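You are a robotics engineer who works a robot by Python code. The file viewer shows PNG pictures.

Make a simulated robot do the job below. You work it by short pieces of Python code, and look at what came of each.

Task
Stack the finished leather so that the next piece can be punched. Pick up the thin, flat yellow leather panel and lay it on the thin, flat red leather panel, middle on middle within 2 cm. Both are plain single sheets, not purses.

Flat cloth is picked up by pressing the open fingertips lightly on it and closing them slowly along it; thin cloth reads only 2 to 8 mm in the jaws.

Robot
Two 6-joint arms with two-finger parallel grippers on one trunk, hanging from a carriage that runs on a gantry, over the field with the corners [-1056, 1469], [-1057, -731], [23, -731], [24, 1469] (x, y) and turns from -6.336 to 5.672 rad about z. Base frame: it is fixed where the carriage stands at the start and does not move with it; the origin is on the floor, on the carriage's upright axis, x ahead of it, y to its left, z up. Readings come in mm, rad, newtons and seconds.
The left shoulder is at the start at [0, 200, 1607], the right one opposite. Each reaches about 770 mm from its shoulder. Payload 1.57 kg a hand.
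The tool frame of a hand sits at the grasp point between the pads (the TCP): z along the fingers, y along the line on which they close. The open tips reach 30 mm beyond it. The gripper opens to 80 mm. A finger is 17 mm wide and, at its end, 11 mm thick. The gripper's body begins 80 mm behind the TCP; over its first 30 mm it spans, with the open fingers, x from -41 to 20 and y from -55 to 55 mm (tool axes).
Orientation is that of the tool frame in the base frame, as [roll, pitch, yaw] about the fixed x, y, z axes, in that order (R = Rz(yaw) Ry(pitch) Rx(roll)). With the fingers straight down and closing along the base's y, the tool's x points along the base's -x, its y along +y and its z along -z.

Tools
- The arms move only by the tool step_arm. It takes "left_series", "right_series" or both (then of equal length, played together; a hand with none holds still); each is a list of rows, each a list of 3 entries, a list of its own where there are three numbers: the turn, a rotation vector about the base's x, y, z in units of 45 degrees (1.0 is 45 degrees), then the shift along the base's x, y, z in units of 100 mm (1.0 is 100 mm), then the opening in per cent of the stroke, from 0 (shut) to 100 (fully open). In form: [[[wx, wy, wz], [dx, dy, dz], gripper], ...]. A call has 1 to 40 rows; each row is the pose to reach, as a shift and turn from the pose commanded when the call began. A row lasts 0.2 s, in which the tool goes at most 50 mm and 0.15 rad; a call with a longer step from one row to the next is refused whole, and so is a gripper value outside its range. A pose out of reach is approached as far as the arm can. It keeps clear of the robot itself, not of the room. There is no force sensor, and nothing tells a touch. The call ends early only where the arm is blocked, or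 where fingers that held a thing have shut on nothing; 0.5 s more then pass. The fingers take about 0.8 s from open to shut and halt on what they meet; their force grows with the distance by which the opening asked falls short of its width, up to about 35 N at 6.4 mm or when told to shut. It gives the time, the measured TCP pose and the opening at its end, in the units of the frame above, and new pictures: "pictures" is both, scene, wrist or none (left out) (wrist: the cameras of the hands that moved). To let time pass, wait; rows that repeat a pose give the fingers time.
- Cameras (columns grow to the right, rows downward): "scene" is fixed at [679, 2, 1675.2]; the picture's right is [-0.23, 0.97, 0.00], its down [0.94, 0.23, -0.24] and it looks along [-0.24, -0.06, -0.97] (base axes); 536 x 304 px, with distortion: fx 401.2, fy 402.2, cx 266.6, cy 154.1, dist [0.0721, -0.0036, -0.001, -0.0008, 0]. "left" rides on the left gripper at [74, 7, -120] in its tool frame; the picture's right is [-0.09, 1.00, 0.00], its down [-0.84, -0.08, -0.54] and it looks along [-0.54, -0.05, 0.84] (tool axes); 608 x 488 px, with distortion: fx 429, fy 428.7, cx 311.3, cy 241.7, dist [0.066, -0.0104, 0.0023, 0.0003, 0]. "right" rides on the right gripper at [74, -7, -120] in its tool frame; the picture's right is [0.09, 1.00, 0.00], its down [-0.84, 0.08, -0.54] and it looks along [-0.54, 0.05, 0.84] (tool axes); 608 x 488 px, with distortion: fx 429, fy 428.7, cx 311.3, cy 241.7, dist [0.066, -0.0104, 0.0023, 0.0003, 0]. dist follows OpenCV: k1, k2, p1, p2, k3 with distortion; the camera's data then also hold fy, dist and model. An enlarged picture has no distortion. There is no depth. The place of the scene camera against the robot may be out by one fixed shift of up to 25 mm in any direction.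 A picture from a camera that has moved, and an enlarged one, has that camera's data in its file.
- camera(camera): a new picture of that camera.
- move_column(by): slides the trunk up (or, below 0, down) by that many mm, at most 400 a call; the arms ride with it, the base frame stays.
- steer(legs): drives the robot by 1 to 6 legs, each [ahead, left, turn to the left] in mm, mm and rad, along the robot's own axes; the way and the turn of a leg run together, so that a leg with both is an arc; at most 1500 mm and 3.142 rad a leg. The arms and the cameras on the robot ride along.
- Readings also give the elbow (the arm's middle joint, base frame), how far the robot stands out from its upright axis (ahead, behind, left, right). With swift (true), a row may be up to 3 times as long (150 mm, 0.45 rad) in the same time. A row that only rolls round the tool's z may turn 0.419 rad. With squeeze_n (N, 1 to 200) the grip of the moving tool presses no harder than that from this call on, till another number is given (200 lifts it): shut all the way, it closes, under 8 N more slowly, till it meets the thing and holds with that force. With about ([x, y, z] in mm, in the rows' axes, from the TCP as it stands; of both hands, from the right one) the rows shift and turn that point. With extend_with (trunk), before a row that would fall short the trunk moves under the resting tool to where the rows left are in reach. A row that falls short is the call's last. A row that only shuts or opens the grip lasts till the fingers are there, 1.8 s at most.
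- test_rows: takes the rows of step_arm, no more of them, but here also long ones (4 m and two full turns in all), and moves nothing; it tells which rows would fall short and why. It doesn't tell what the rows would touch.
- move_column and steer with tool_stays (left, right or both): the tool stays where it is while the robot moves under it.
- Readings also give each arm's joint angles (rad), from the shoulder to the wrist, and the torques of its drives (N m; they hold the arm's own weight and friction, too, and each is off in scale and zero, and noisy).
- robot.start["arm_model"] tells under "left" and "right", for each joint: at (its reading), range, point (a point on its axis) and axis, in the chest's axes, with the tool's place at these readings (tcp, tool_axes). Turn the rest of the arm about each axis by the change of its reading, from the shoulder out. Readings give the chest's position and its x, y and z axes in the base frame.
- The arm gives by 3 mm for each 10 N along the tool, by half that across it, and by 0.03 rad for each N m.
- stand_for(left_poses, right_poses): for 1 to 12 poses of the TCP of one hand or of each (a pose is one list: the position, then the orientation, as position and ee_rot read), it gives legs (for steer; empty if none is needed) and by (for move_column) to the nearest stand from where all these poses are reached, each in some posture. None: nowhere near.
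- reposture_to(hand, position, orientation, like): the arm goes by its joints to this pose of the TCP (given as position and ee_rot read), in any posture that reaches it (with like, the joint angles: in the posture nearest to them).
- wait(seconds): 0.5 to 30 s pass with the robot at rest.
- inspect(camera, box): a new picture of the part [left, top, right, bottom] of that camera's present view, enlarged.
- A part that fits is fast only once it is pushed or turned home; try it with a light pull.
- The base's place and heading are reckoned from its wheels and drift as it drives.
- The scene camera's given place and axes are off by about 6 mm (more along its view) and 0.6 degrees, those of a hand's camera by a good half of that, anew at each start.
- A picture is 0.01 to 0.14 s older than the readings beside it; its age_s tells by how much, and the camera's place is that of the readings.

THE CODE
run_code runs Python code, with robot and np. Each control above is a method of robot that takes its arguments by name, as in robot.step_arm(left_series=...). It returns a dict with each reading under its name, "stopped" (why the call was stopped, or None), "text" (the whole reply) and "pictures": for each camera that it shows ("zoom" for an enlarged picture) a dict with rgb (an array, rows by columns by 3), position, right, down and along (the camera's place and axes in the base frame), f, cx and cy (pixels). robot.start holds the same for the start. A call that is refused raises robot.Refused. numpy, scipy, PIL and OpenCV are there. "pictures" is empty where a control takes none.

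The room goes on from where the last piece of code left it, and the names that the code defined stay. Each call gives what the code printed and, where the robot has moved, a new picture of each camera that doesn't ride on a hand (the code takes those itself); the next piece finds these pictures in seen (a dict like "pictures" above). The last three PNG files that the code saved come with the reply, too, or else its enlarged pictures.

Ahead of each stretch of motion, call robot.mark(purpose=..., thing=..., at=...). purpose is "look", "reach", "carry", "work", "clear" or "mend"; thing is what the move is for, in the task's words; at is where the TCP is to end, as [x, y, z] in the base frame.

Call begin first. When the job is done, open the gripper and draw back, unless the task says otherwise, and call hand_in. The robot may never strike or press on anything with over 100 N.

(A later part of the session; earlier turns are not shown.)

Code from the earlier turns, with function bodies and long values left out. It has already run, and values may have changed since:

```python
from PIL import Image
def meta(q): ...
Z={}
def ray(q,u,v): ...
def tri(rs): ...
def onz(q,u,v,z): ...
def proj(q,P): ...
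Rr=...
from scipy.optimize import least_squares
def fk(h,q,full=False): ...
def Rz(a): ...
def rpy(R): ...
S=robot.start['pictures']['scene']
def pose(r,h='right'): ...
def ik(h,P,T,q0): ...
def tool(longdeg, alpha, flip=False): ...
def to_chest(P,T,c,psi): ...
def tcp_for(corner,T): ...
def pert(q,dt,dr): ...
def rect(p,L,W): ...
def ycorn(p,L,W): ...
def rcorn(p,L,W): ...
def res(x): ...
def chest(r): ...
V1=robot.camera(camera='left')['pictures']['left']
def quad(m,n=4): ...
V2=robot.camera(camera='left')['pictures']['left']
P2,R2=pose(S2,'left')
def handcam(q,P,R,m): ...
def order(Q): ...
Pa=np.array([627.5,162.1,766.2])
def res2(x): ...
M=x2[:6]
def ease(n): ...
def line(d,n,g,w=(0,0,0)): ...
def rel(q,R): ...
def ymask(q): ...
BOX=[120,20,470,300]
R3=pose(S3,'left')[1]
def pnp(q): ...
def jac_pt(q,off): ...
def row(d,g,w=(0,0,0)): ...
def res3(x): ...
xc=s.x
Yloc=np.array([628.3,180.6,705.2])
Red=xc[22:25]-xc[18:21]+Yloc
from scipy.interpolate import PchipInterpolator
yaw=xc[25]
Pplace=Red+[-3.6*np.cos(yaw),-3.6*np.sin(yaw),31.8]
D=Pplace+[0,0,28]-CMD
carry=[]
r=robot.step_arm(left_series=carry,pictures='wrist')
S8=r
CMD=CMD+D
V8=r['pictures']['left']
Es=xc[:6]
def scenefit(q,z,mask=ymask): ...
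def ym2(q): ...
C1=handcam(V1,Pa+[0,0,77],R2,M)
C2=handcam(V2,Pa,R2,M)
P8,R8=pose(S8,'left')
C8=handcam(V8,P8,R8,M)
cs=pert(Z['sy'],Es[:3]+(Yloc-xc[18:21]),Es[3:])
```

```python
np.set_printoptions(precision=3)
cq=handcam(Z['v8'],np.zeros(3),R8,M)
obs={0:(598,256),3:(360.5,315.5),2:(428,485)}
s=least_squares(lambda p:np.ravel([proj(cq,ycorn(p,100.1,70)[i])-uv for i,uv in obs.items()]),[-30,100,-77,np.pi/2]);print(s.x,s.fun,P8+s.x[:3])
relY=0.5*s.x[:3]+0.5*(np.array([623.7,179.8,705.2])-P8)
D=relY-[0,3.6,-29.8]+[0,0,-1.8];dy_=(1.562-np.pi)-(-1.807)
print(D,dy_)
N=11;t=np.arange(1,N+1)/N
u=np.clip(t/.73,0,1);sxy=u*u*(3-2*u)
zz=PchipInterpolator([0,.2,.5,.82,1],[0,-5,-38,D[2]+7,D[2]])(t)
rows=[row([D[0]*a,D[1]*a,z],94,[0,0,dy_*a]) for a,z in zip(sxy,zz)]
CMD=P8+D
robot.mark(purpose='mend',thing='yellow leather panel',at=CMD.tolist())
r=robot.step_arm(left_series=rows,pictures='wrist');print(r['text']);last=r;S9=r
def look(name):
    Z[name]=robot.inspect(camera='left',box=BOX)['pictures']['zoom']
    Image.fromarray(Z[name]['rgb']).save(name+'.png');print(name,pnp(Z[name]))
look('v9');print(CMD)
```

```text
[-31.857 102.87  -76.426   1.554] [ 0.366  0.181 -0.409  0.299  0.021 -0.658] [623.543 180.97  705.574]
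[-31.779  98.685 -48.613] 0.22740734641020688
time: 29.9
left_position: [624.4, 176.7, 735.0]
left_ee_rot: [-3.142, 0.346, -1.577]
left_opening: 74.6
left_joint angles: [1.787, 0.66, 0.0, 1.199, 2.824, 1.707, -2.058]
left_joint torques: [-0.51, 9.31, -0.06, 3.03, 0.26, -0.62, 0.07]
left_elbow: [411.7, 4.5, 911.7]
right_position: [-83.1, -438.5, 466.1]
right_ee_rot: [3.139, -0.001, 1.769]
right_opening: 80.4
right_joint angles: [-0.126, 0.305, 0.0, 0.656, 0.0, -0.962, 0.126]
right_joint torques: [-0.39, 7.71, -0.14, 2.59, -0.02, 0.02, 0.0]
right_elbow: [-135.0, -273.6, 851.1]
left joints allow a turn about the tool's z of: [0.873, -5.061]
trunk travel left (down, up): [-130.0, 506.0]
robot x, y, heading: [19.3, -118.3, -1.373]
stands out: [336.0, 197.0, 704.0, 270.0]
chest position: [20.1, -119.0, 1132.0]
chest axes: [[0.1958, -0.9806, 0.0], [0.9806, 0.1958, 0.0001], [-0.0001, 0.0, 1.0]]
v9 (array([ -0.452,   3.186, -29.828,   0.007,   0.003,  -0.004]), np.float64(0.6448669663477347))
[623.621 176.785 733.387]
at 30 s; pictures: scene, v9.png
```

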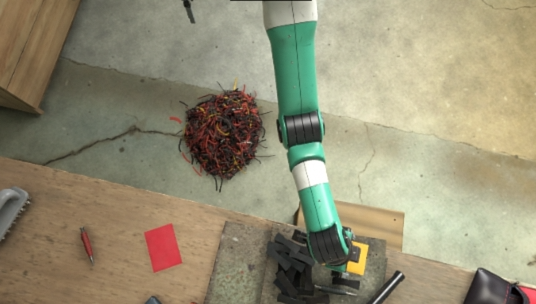

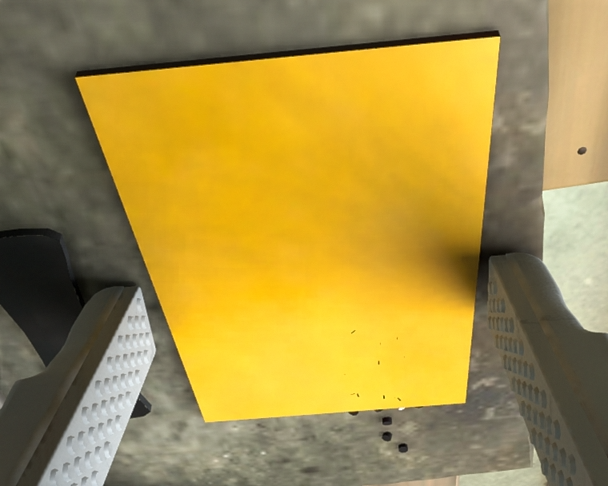

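```python
robot.mark(purpose='mend',thing='yellow leather panel',at=(CMD+[0,0,7]).tolist())
r=robot.step_arm(left_series=[row([0,0,0],0)],squeeze_n=5,pictures='wrist');print(r['time'],r['left_position'],r['left_ee_rot'],r['left_opening'],r['stopped']);last=r
look('v10')
if 68<r['left_opening']<70.8:
    r=robot.step_arm(left_series=line([0,0,7],3,0),pictures='wrist');CMD=CMD+[0,0,7]
    print(r['time'],r['left_position'],r['left_ee_rot'],r['left_opening'],r['stopped']);last=r
    look('v11')
    import time;time.sleep(1.0)
    look('v12');print(robot.camera(camera='left')['text'][:200])
```

```text
31.1 [624.9, 176.3, 737.1] [3.142, 0.35, -1.577] 69.9 None
v10 (array([  0.065,   3.106, -29.785,   0.004,   0.003,  -0.004]), np.float64(0.6388449101662559))
32.5 [625.5, 176.7, 740.3] [3.141, 0.345, -1.577] 69.9 None
v11 (array([  0.055,   3.161, -29.796,   0.006,   0.002,  -0.003]), np.float64(0.535366382347263))
v12 (array([  0.058,   3.165, -29.799,   0.006,   0.002,  -0.004]), np.float64(0.522685006536932))
taken
at 33 s; pictures: scene, v10.png, v11.png, v12.png
```

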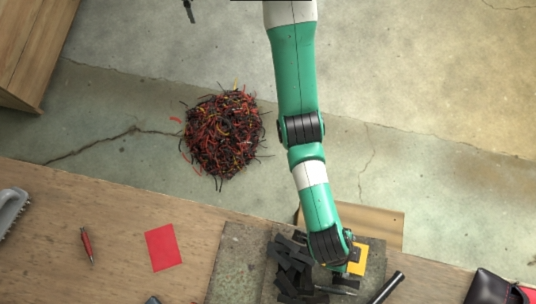

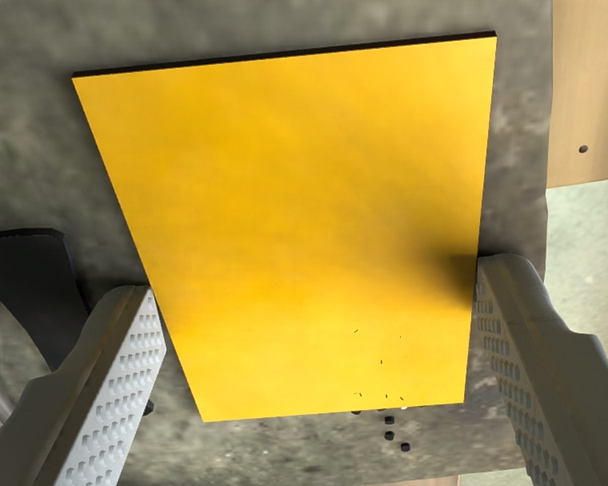

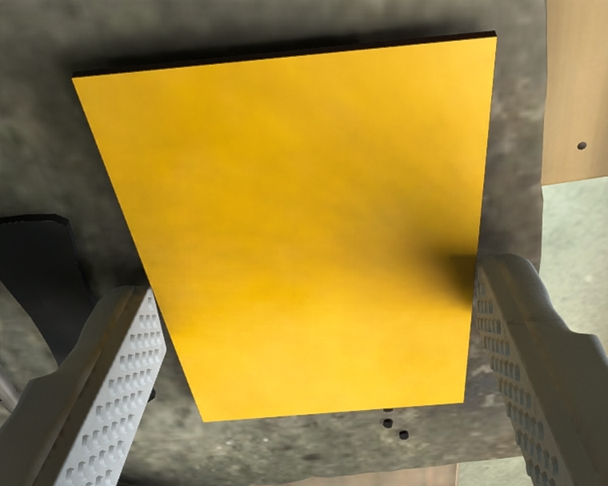

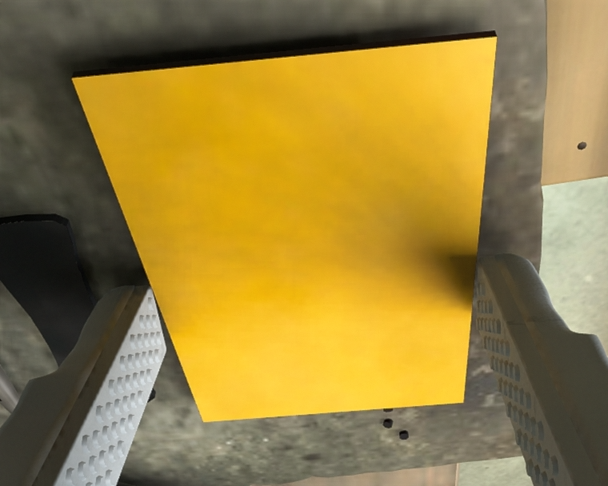

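```python
CMD=np.array([624.5,176.7,740.4]);dyaw=0.549-1.559
Pplace=Red+[-3.2*np.cos(yaw),-3.2*np.sin(yaw),31.8]
D=Pplace+[0,0,28]-CMD
N=26;t=np.arange(1,N+1)/N
u=np.clip((t-.12)/.88,0,1);sxy=u*u*(3-2*u)
zz=PchipInterpolator([0,.04,.16,.3,.55,.85,1],[0,2,22,36,36,11,D[2]])(t)
carry=[row([D[0]*s_+22*np.sin(np.pi*s_),D[1]*s_,z],0,[0,0,dyaw*s_]) for s_,z in zip(sxy,zz)]
tt=robot.test_rows(left_series=carry+[row(Pplace+[4,0,-3]-CMD,0,[0,0,dyaw])])['text'];print(tt)
if tt.startswith('every row'):
    robot.mark(purpose='carry',thing='yellow leather panel',at=Pplace.tolist())
    r=robot.step_arm(left_series=carry,pictures='wrist');print(r['text']);last=r;S13=r
    CMD=CMD+D
    V13=r['pictures']['left'];Image.fromarray(V13['rgb']).save('left.png')
    Z['v13']=robot.inspect(camera='left',box=[120,0,470,280])['pictures']['zoom']
    Image.fromarray(Z['v13']['rgb']).save('v13.png')
    Z['s13']=robot.inspect(camera='scene',box=[115,210,215,285])['pictures']['zoom']
    Image.fromarray(Z['s13']['rgb']).save('s13.png')
    print(pnp(Z['v13']),CMD)
```

```text
every row is in reach
time: 38.2
left_position: [705.6, -252.4, 739.7]
left_ee_rot: [-3.138, 0.348, -2.587]
left_opening: 69.9
left_joint angles: [0.909, 0.785, 0.0, 0.976, 2.848, 1.571, -2.152]
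left_joint torques: [-0.54, 13.0, -0.05, 4.43, -0.38, -0.21, -0.02]
left_elbow: [425.7, -185.8, 940.1]
right_position: [-83.2, -438.7, 466.2]
right_ee_rot: [3.139, -0.001, 1.769]
right_opening: 80.4
right_joint angles: [-0.126, 0.305, 0.0, 0.658, 0.0, -0.962, 0.126]
right_joint torques: [-0.5, 7.67, -0.1, 2.74, 0.01, 0.04, -0.02]
right_elbow: [-138.3, -272.8, 852.8]
left joints allow a turn about the tool's z of: [0.698, -5.061]
trunk travel left (down, up): [-130.0, 506.0]
robot x, y, heading: [19.3, -118.3, -1.373]
stands out: [344.0, 94.0, 679.0, 270.0]
chest position: [20.1, -119.1, 1131.8]
chest axes: [[0.1958, -0.9807, 0.0001], [0.9807, 0.1958, 0.0], [0.0, 0.0001, 1.0]]
(array([ -0.004,   3.222, -29.866,   0.005,  -0.001,  -0.004]), np.float64(0.1949155493502417)) [ 704.556 -251.887  740.504]
at 38 s; pictures: scene, left.png, v13.png, s13.png
```

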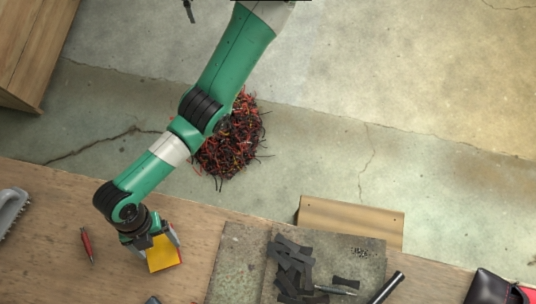

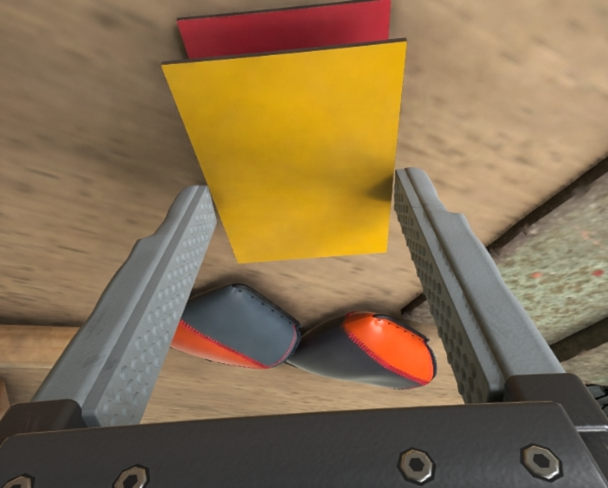

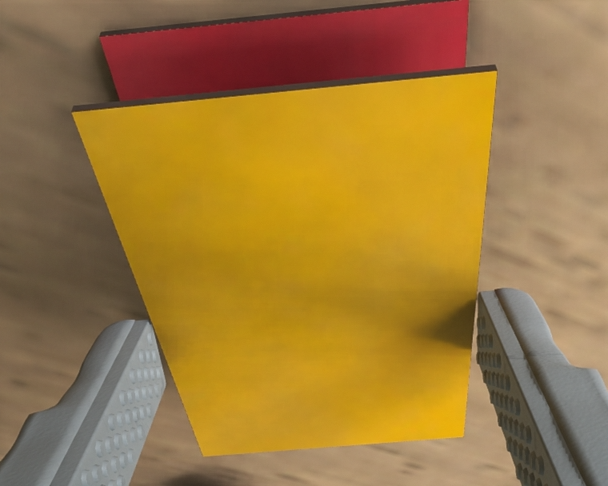

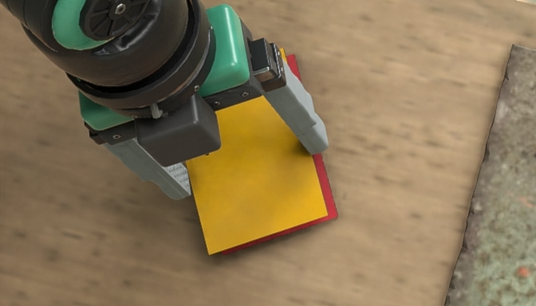

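```python
P13,R13=pose(S13,'left')
cq=handcam(Z['v13'],np.zeros(3),R13,M)
yel=R13@R3.T@np.array([-0.004,3.222,-29.866])
for z in (-58,-59,-60,-61):
    a=onz(cq,100,37,z);b=onz(cq,468.5,1.5,z)
    n=(b-a)/np.linalg.norm(b-a);ul=np.array([n[1],-n[0],0])
    print(z,np.linalg.norm(b-a),np.degrees(np.arctan2(ul[1],ul[0])),(a+b)/2+ul*50-yel)
print('yellow yaw',np.degrees(np.arctan2(*(R13@R3.T@Rz(-0.004)@[0,1,0])[[1,0]])))
cs=pert(Z['s13'],Es[:3],Es[3:])
for yu,ru in [((209.5,254.5),(223,254.5)),((327.5,215),(337,216.5))]:
    print(onz(cs,*ru,680.2)-onz(cs,*yu,710.2))
```

```text
-58 69.32471303377288 31.2082592671267 [  1.474   0.314 -28.122]
-59 69.80144947762669 31.2082592671267 [  1.894   0.486 -29.122]
-60 70.2781859214805 31.2082592671267 [  2.315   0.659 -30.122]
-61 70.7549223653343 31.2082592671267 [  2.735   0.832 -31.122]
yellow yaw 31.36103543409859
[  1.074  -0.047 -30.   ]
[  1.317  -0.247 -30.   ]
at 38 s; pictures: none, as the robot has not moved
```

```python
d=np.array([1.5,0.2,-27.1]);CMD=CMD+d
robot.mark(purpose='carry',thing='yellow leather panel',at=CMD.tolist())
r=robot.step_arm(left_series=line(d,6,0),pictures='wrist');last=r
print(r['time'],r['left_position'],r['left_ee_rot'],r['left_opening'],r['left_joint torques'],r['stopped'])
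look('v14')
ret=[row([0,0,0],100)]+[row([-45*s*s,0,105*s],100) for s in ease(6)]
print(robot.test_rows(left_series=ret)['text'])
```

```text
39.9 [706.3, -251.3, 713.1] [3.141, 0.347, -2.588] 69.9 [-0.37, 12.86, -0.05, 3.52, -0.13, -0.36, 0.08] None
v14 (array([ -0.019,   3.144, -29.72 ,   0.006,  -0.001,  -0.003]), np.float64(0.09067265842833194))
every row is in reach
at 40 s; pictures: scene, v14.png
```

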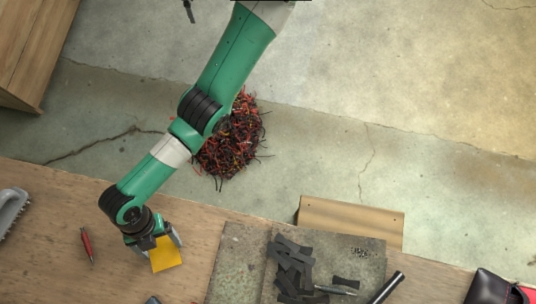

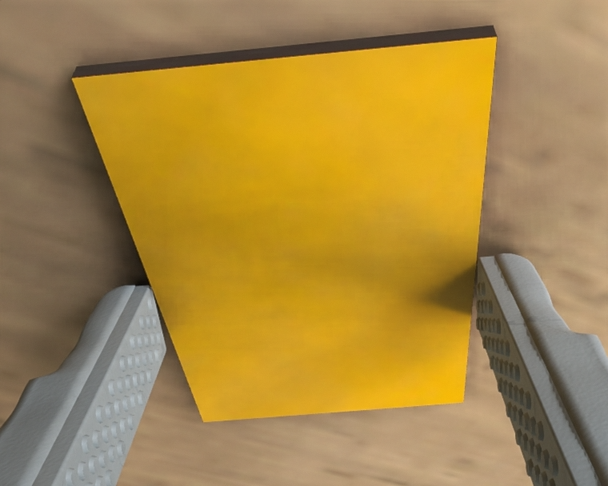

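```python
robot.mark(purpose='clear',thing='yellow leather panel',at=(CMD+[-45,0,105]).tolist())
r=robot.step_arm(left_series=ret,pictures='both');last=r;print(r['text'])
Z['sf']=robot.inspect(camera='scene',box=[115,210,215,285])['pictures']['zoom']
Image.fromarray(np.vstack([Z['sr']['rgb'],Z['sf']['rgb']])).save('sf.png')
Z['sy3']=robot.inspect(camera='scene',box=[290,215,410,304])['pictures']['zoom']
Image.fromarray(np.vstack([Z['sy']['rgb'],Z['sy3']['rgb']])).save('sy3.png')
cs=pert(Z['sf'],Es[:3],Es[3:]);Q=quad(ymask(Z['sf']));print(Q)
print(np.mean([onz(cs,*uv,682.2) for uv in Q],0)-np.mean([onz(cs,*uv,680.2) for uv in Rr['sr']],0))
```

```text
time: 42.0
left_position: [661.5, -251.3, 816.0]
left_ee_rot: [-3.139, 0.348, -2.587]
left_opening: 79.5
left_joint angles: [0.866, 0.712, 0.0, 1.461, 2.813, 1.974, -2.241]
left_joint torques: [-0.62, 12.98, -0.01, 3.89, -0.36, -0.1, 0.02]
left_elbow: [409.6, -187.8, 919.9]
right_position: [-83.2, -438.6, 466.2]
right_ee_rot: [3.139, -0.001, 1.769]
right_opening: 80.4
right_joint angles: [-0.126, 0.305, 0.0, 0.658, 0.0, -0.962, 0.126]
right_joint torques: [-0.14, 7.02, -0.06, 2.96, 0.0, 0.02, -0.03]
right_elbow: [-139.9, -272.1, 851.2]
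left joints allow a turn about the tool's z of: [0.698, -5.236]
trunk travel left (down, up): [-130.0, 506.0]
robot x, y, heading: [19.3, -118.3, -1.373]
stands out: [337.0, 94.0, 638.0, 270.0]
chest position: [20.1, -119.0, 1131.8]
chest axes: [[0.1958, -0.9807, 0.0], [0.9807, 0.1958, 0.0], [0.0, 0.0, 1.0]]
[[292.794  51.584]
 [178.456  89.68 ]
 [219.833 256.329]
 [337.589 216.879]]
[-0.142 -0.585  2.   ]
at 42 s; pictures: scene, sf.png, sy3.png
```

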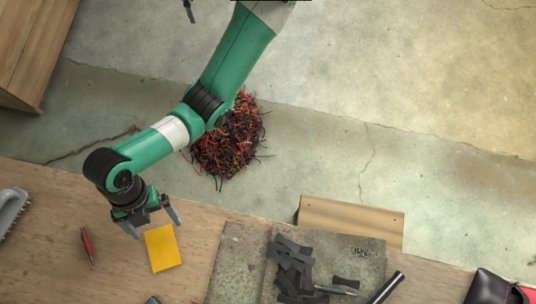

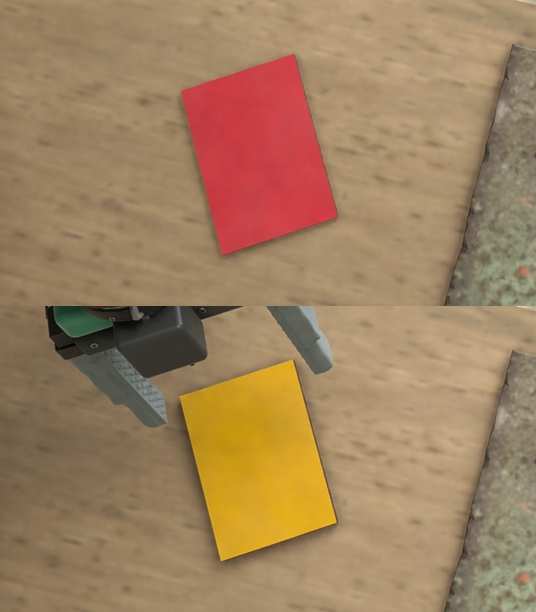

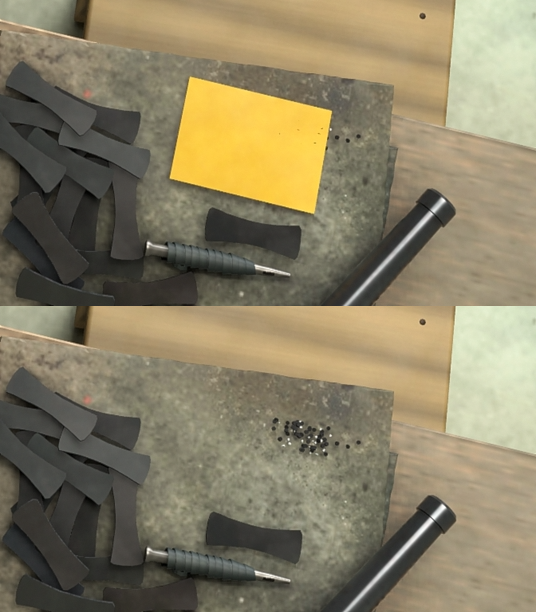

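Request:
hand_in()

```text
Handed in.
```

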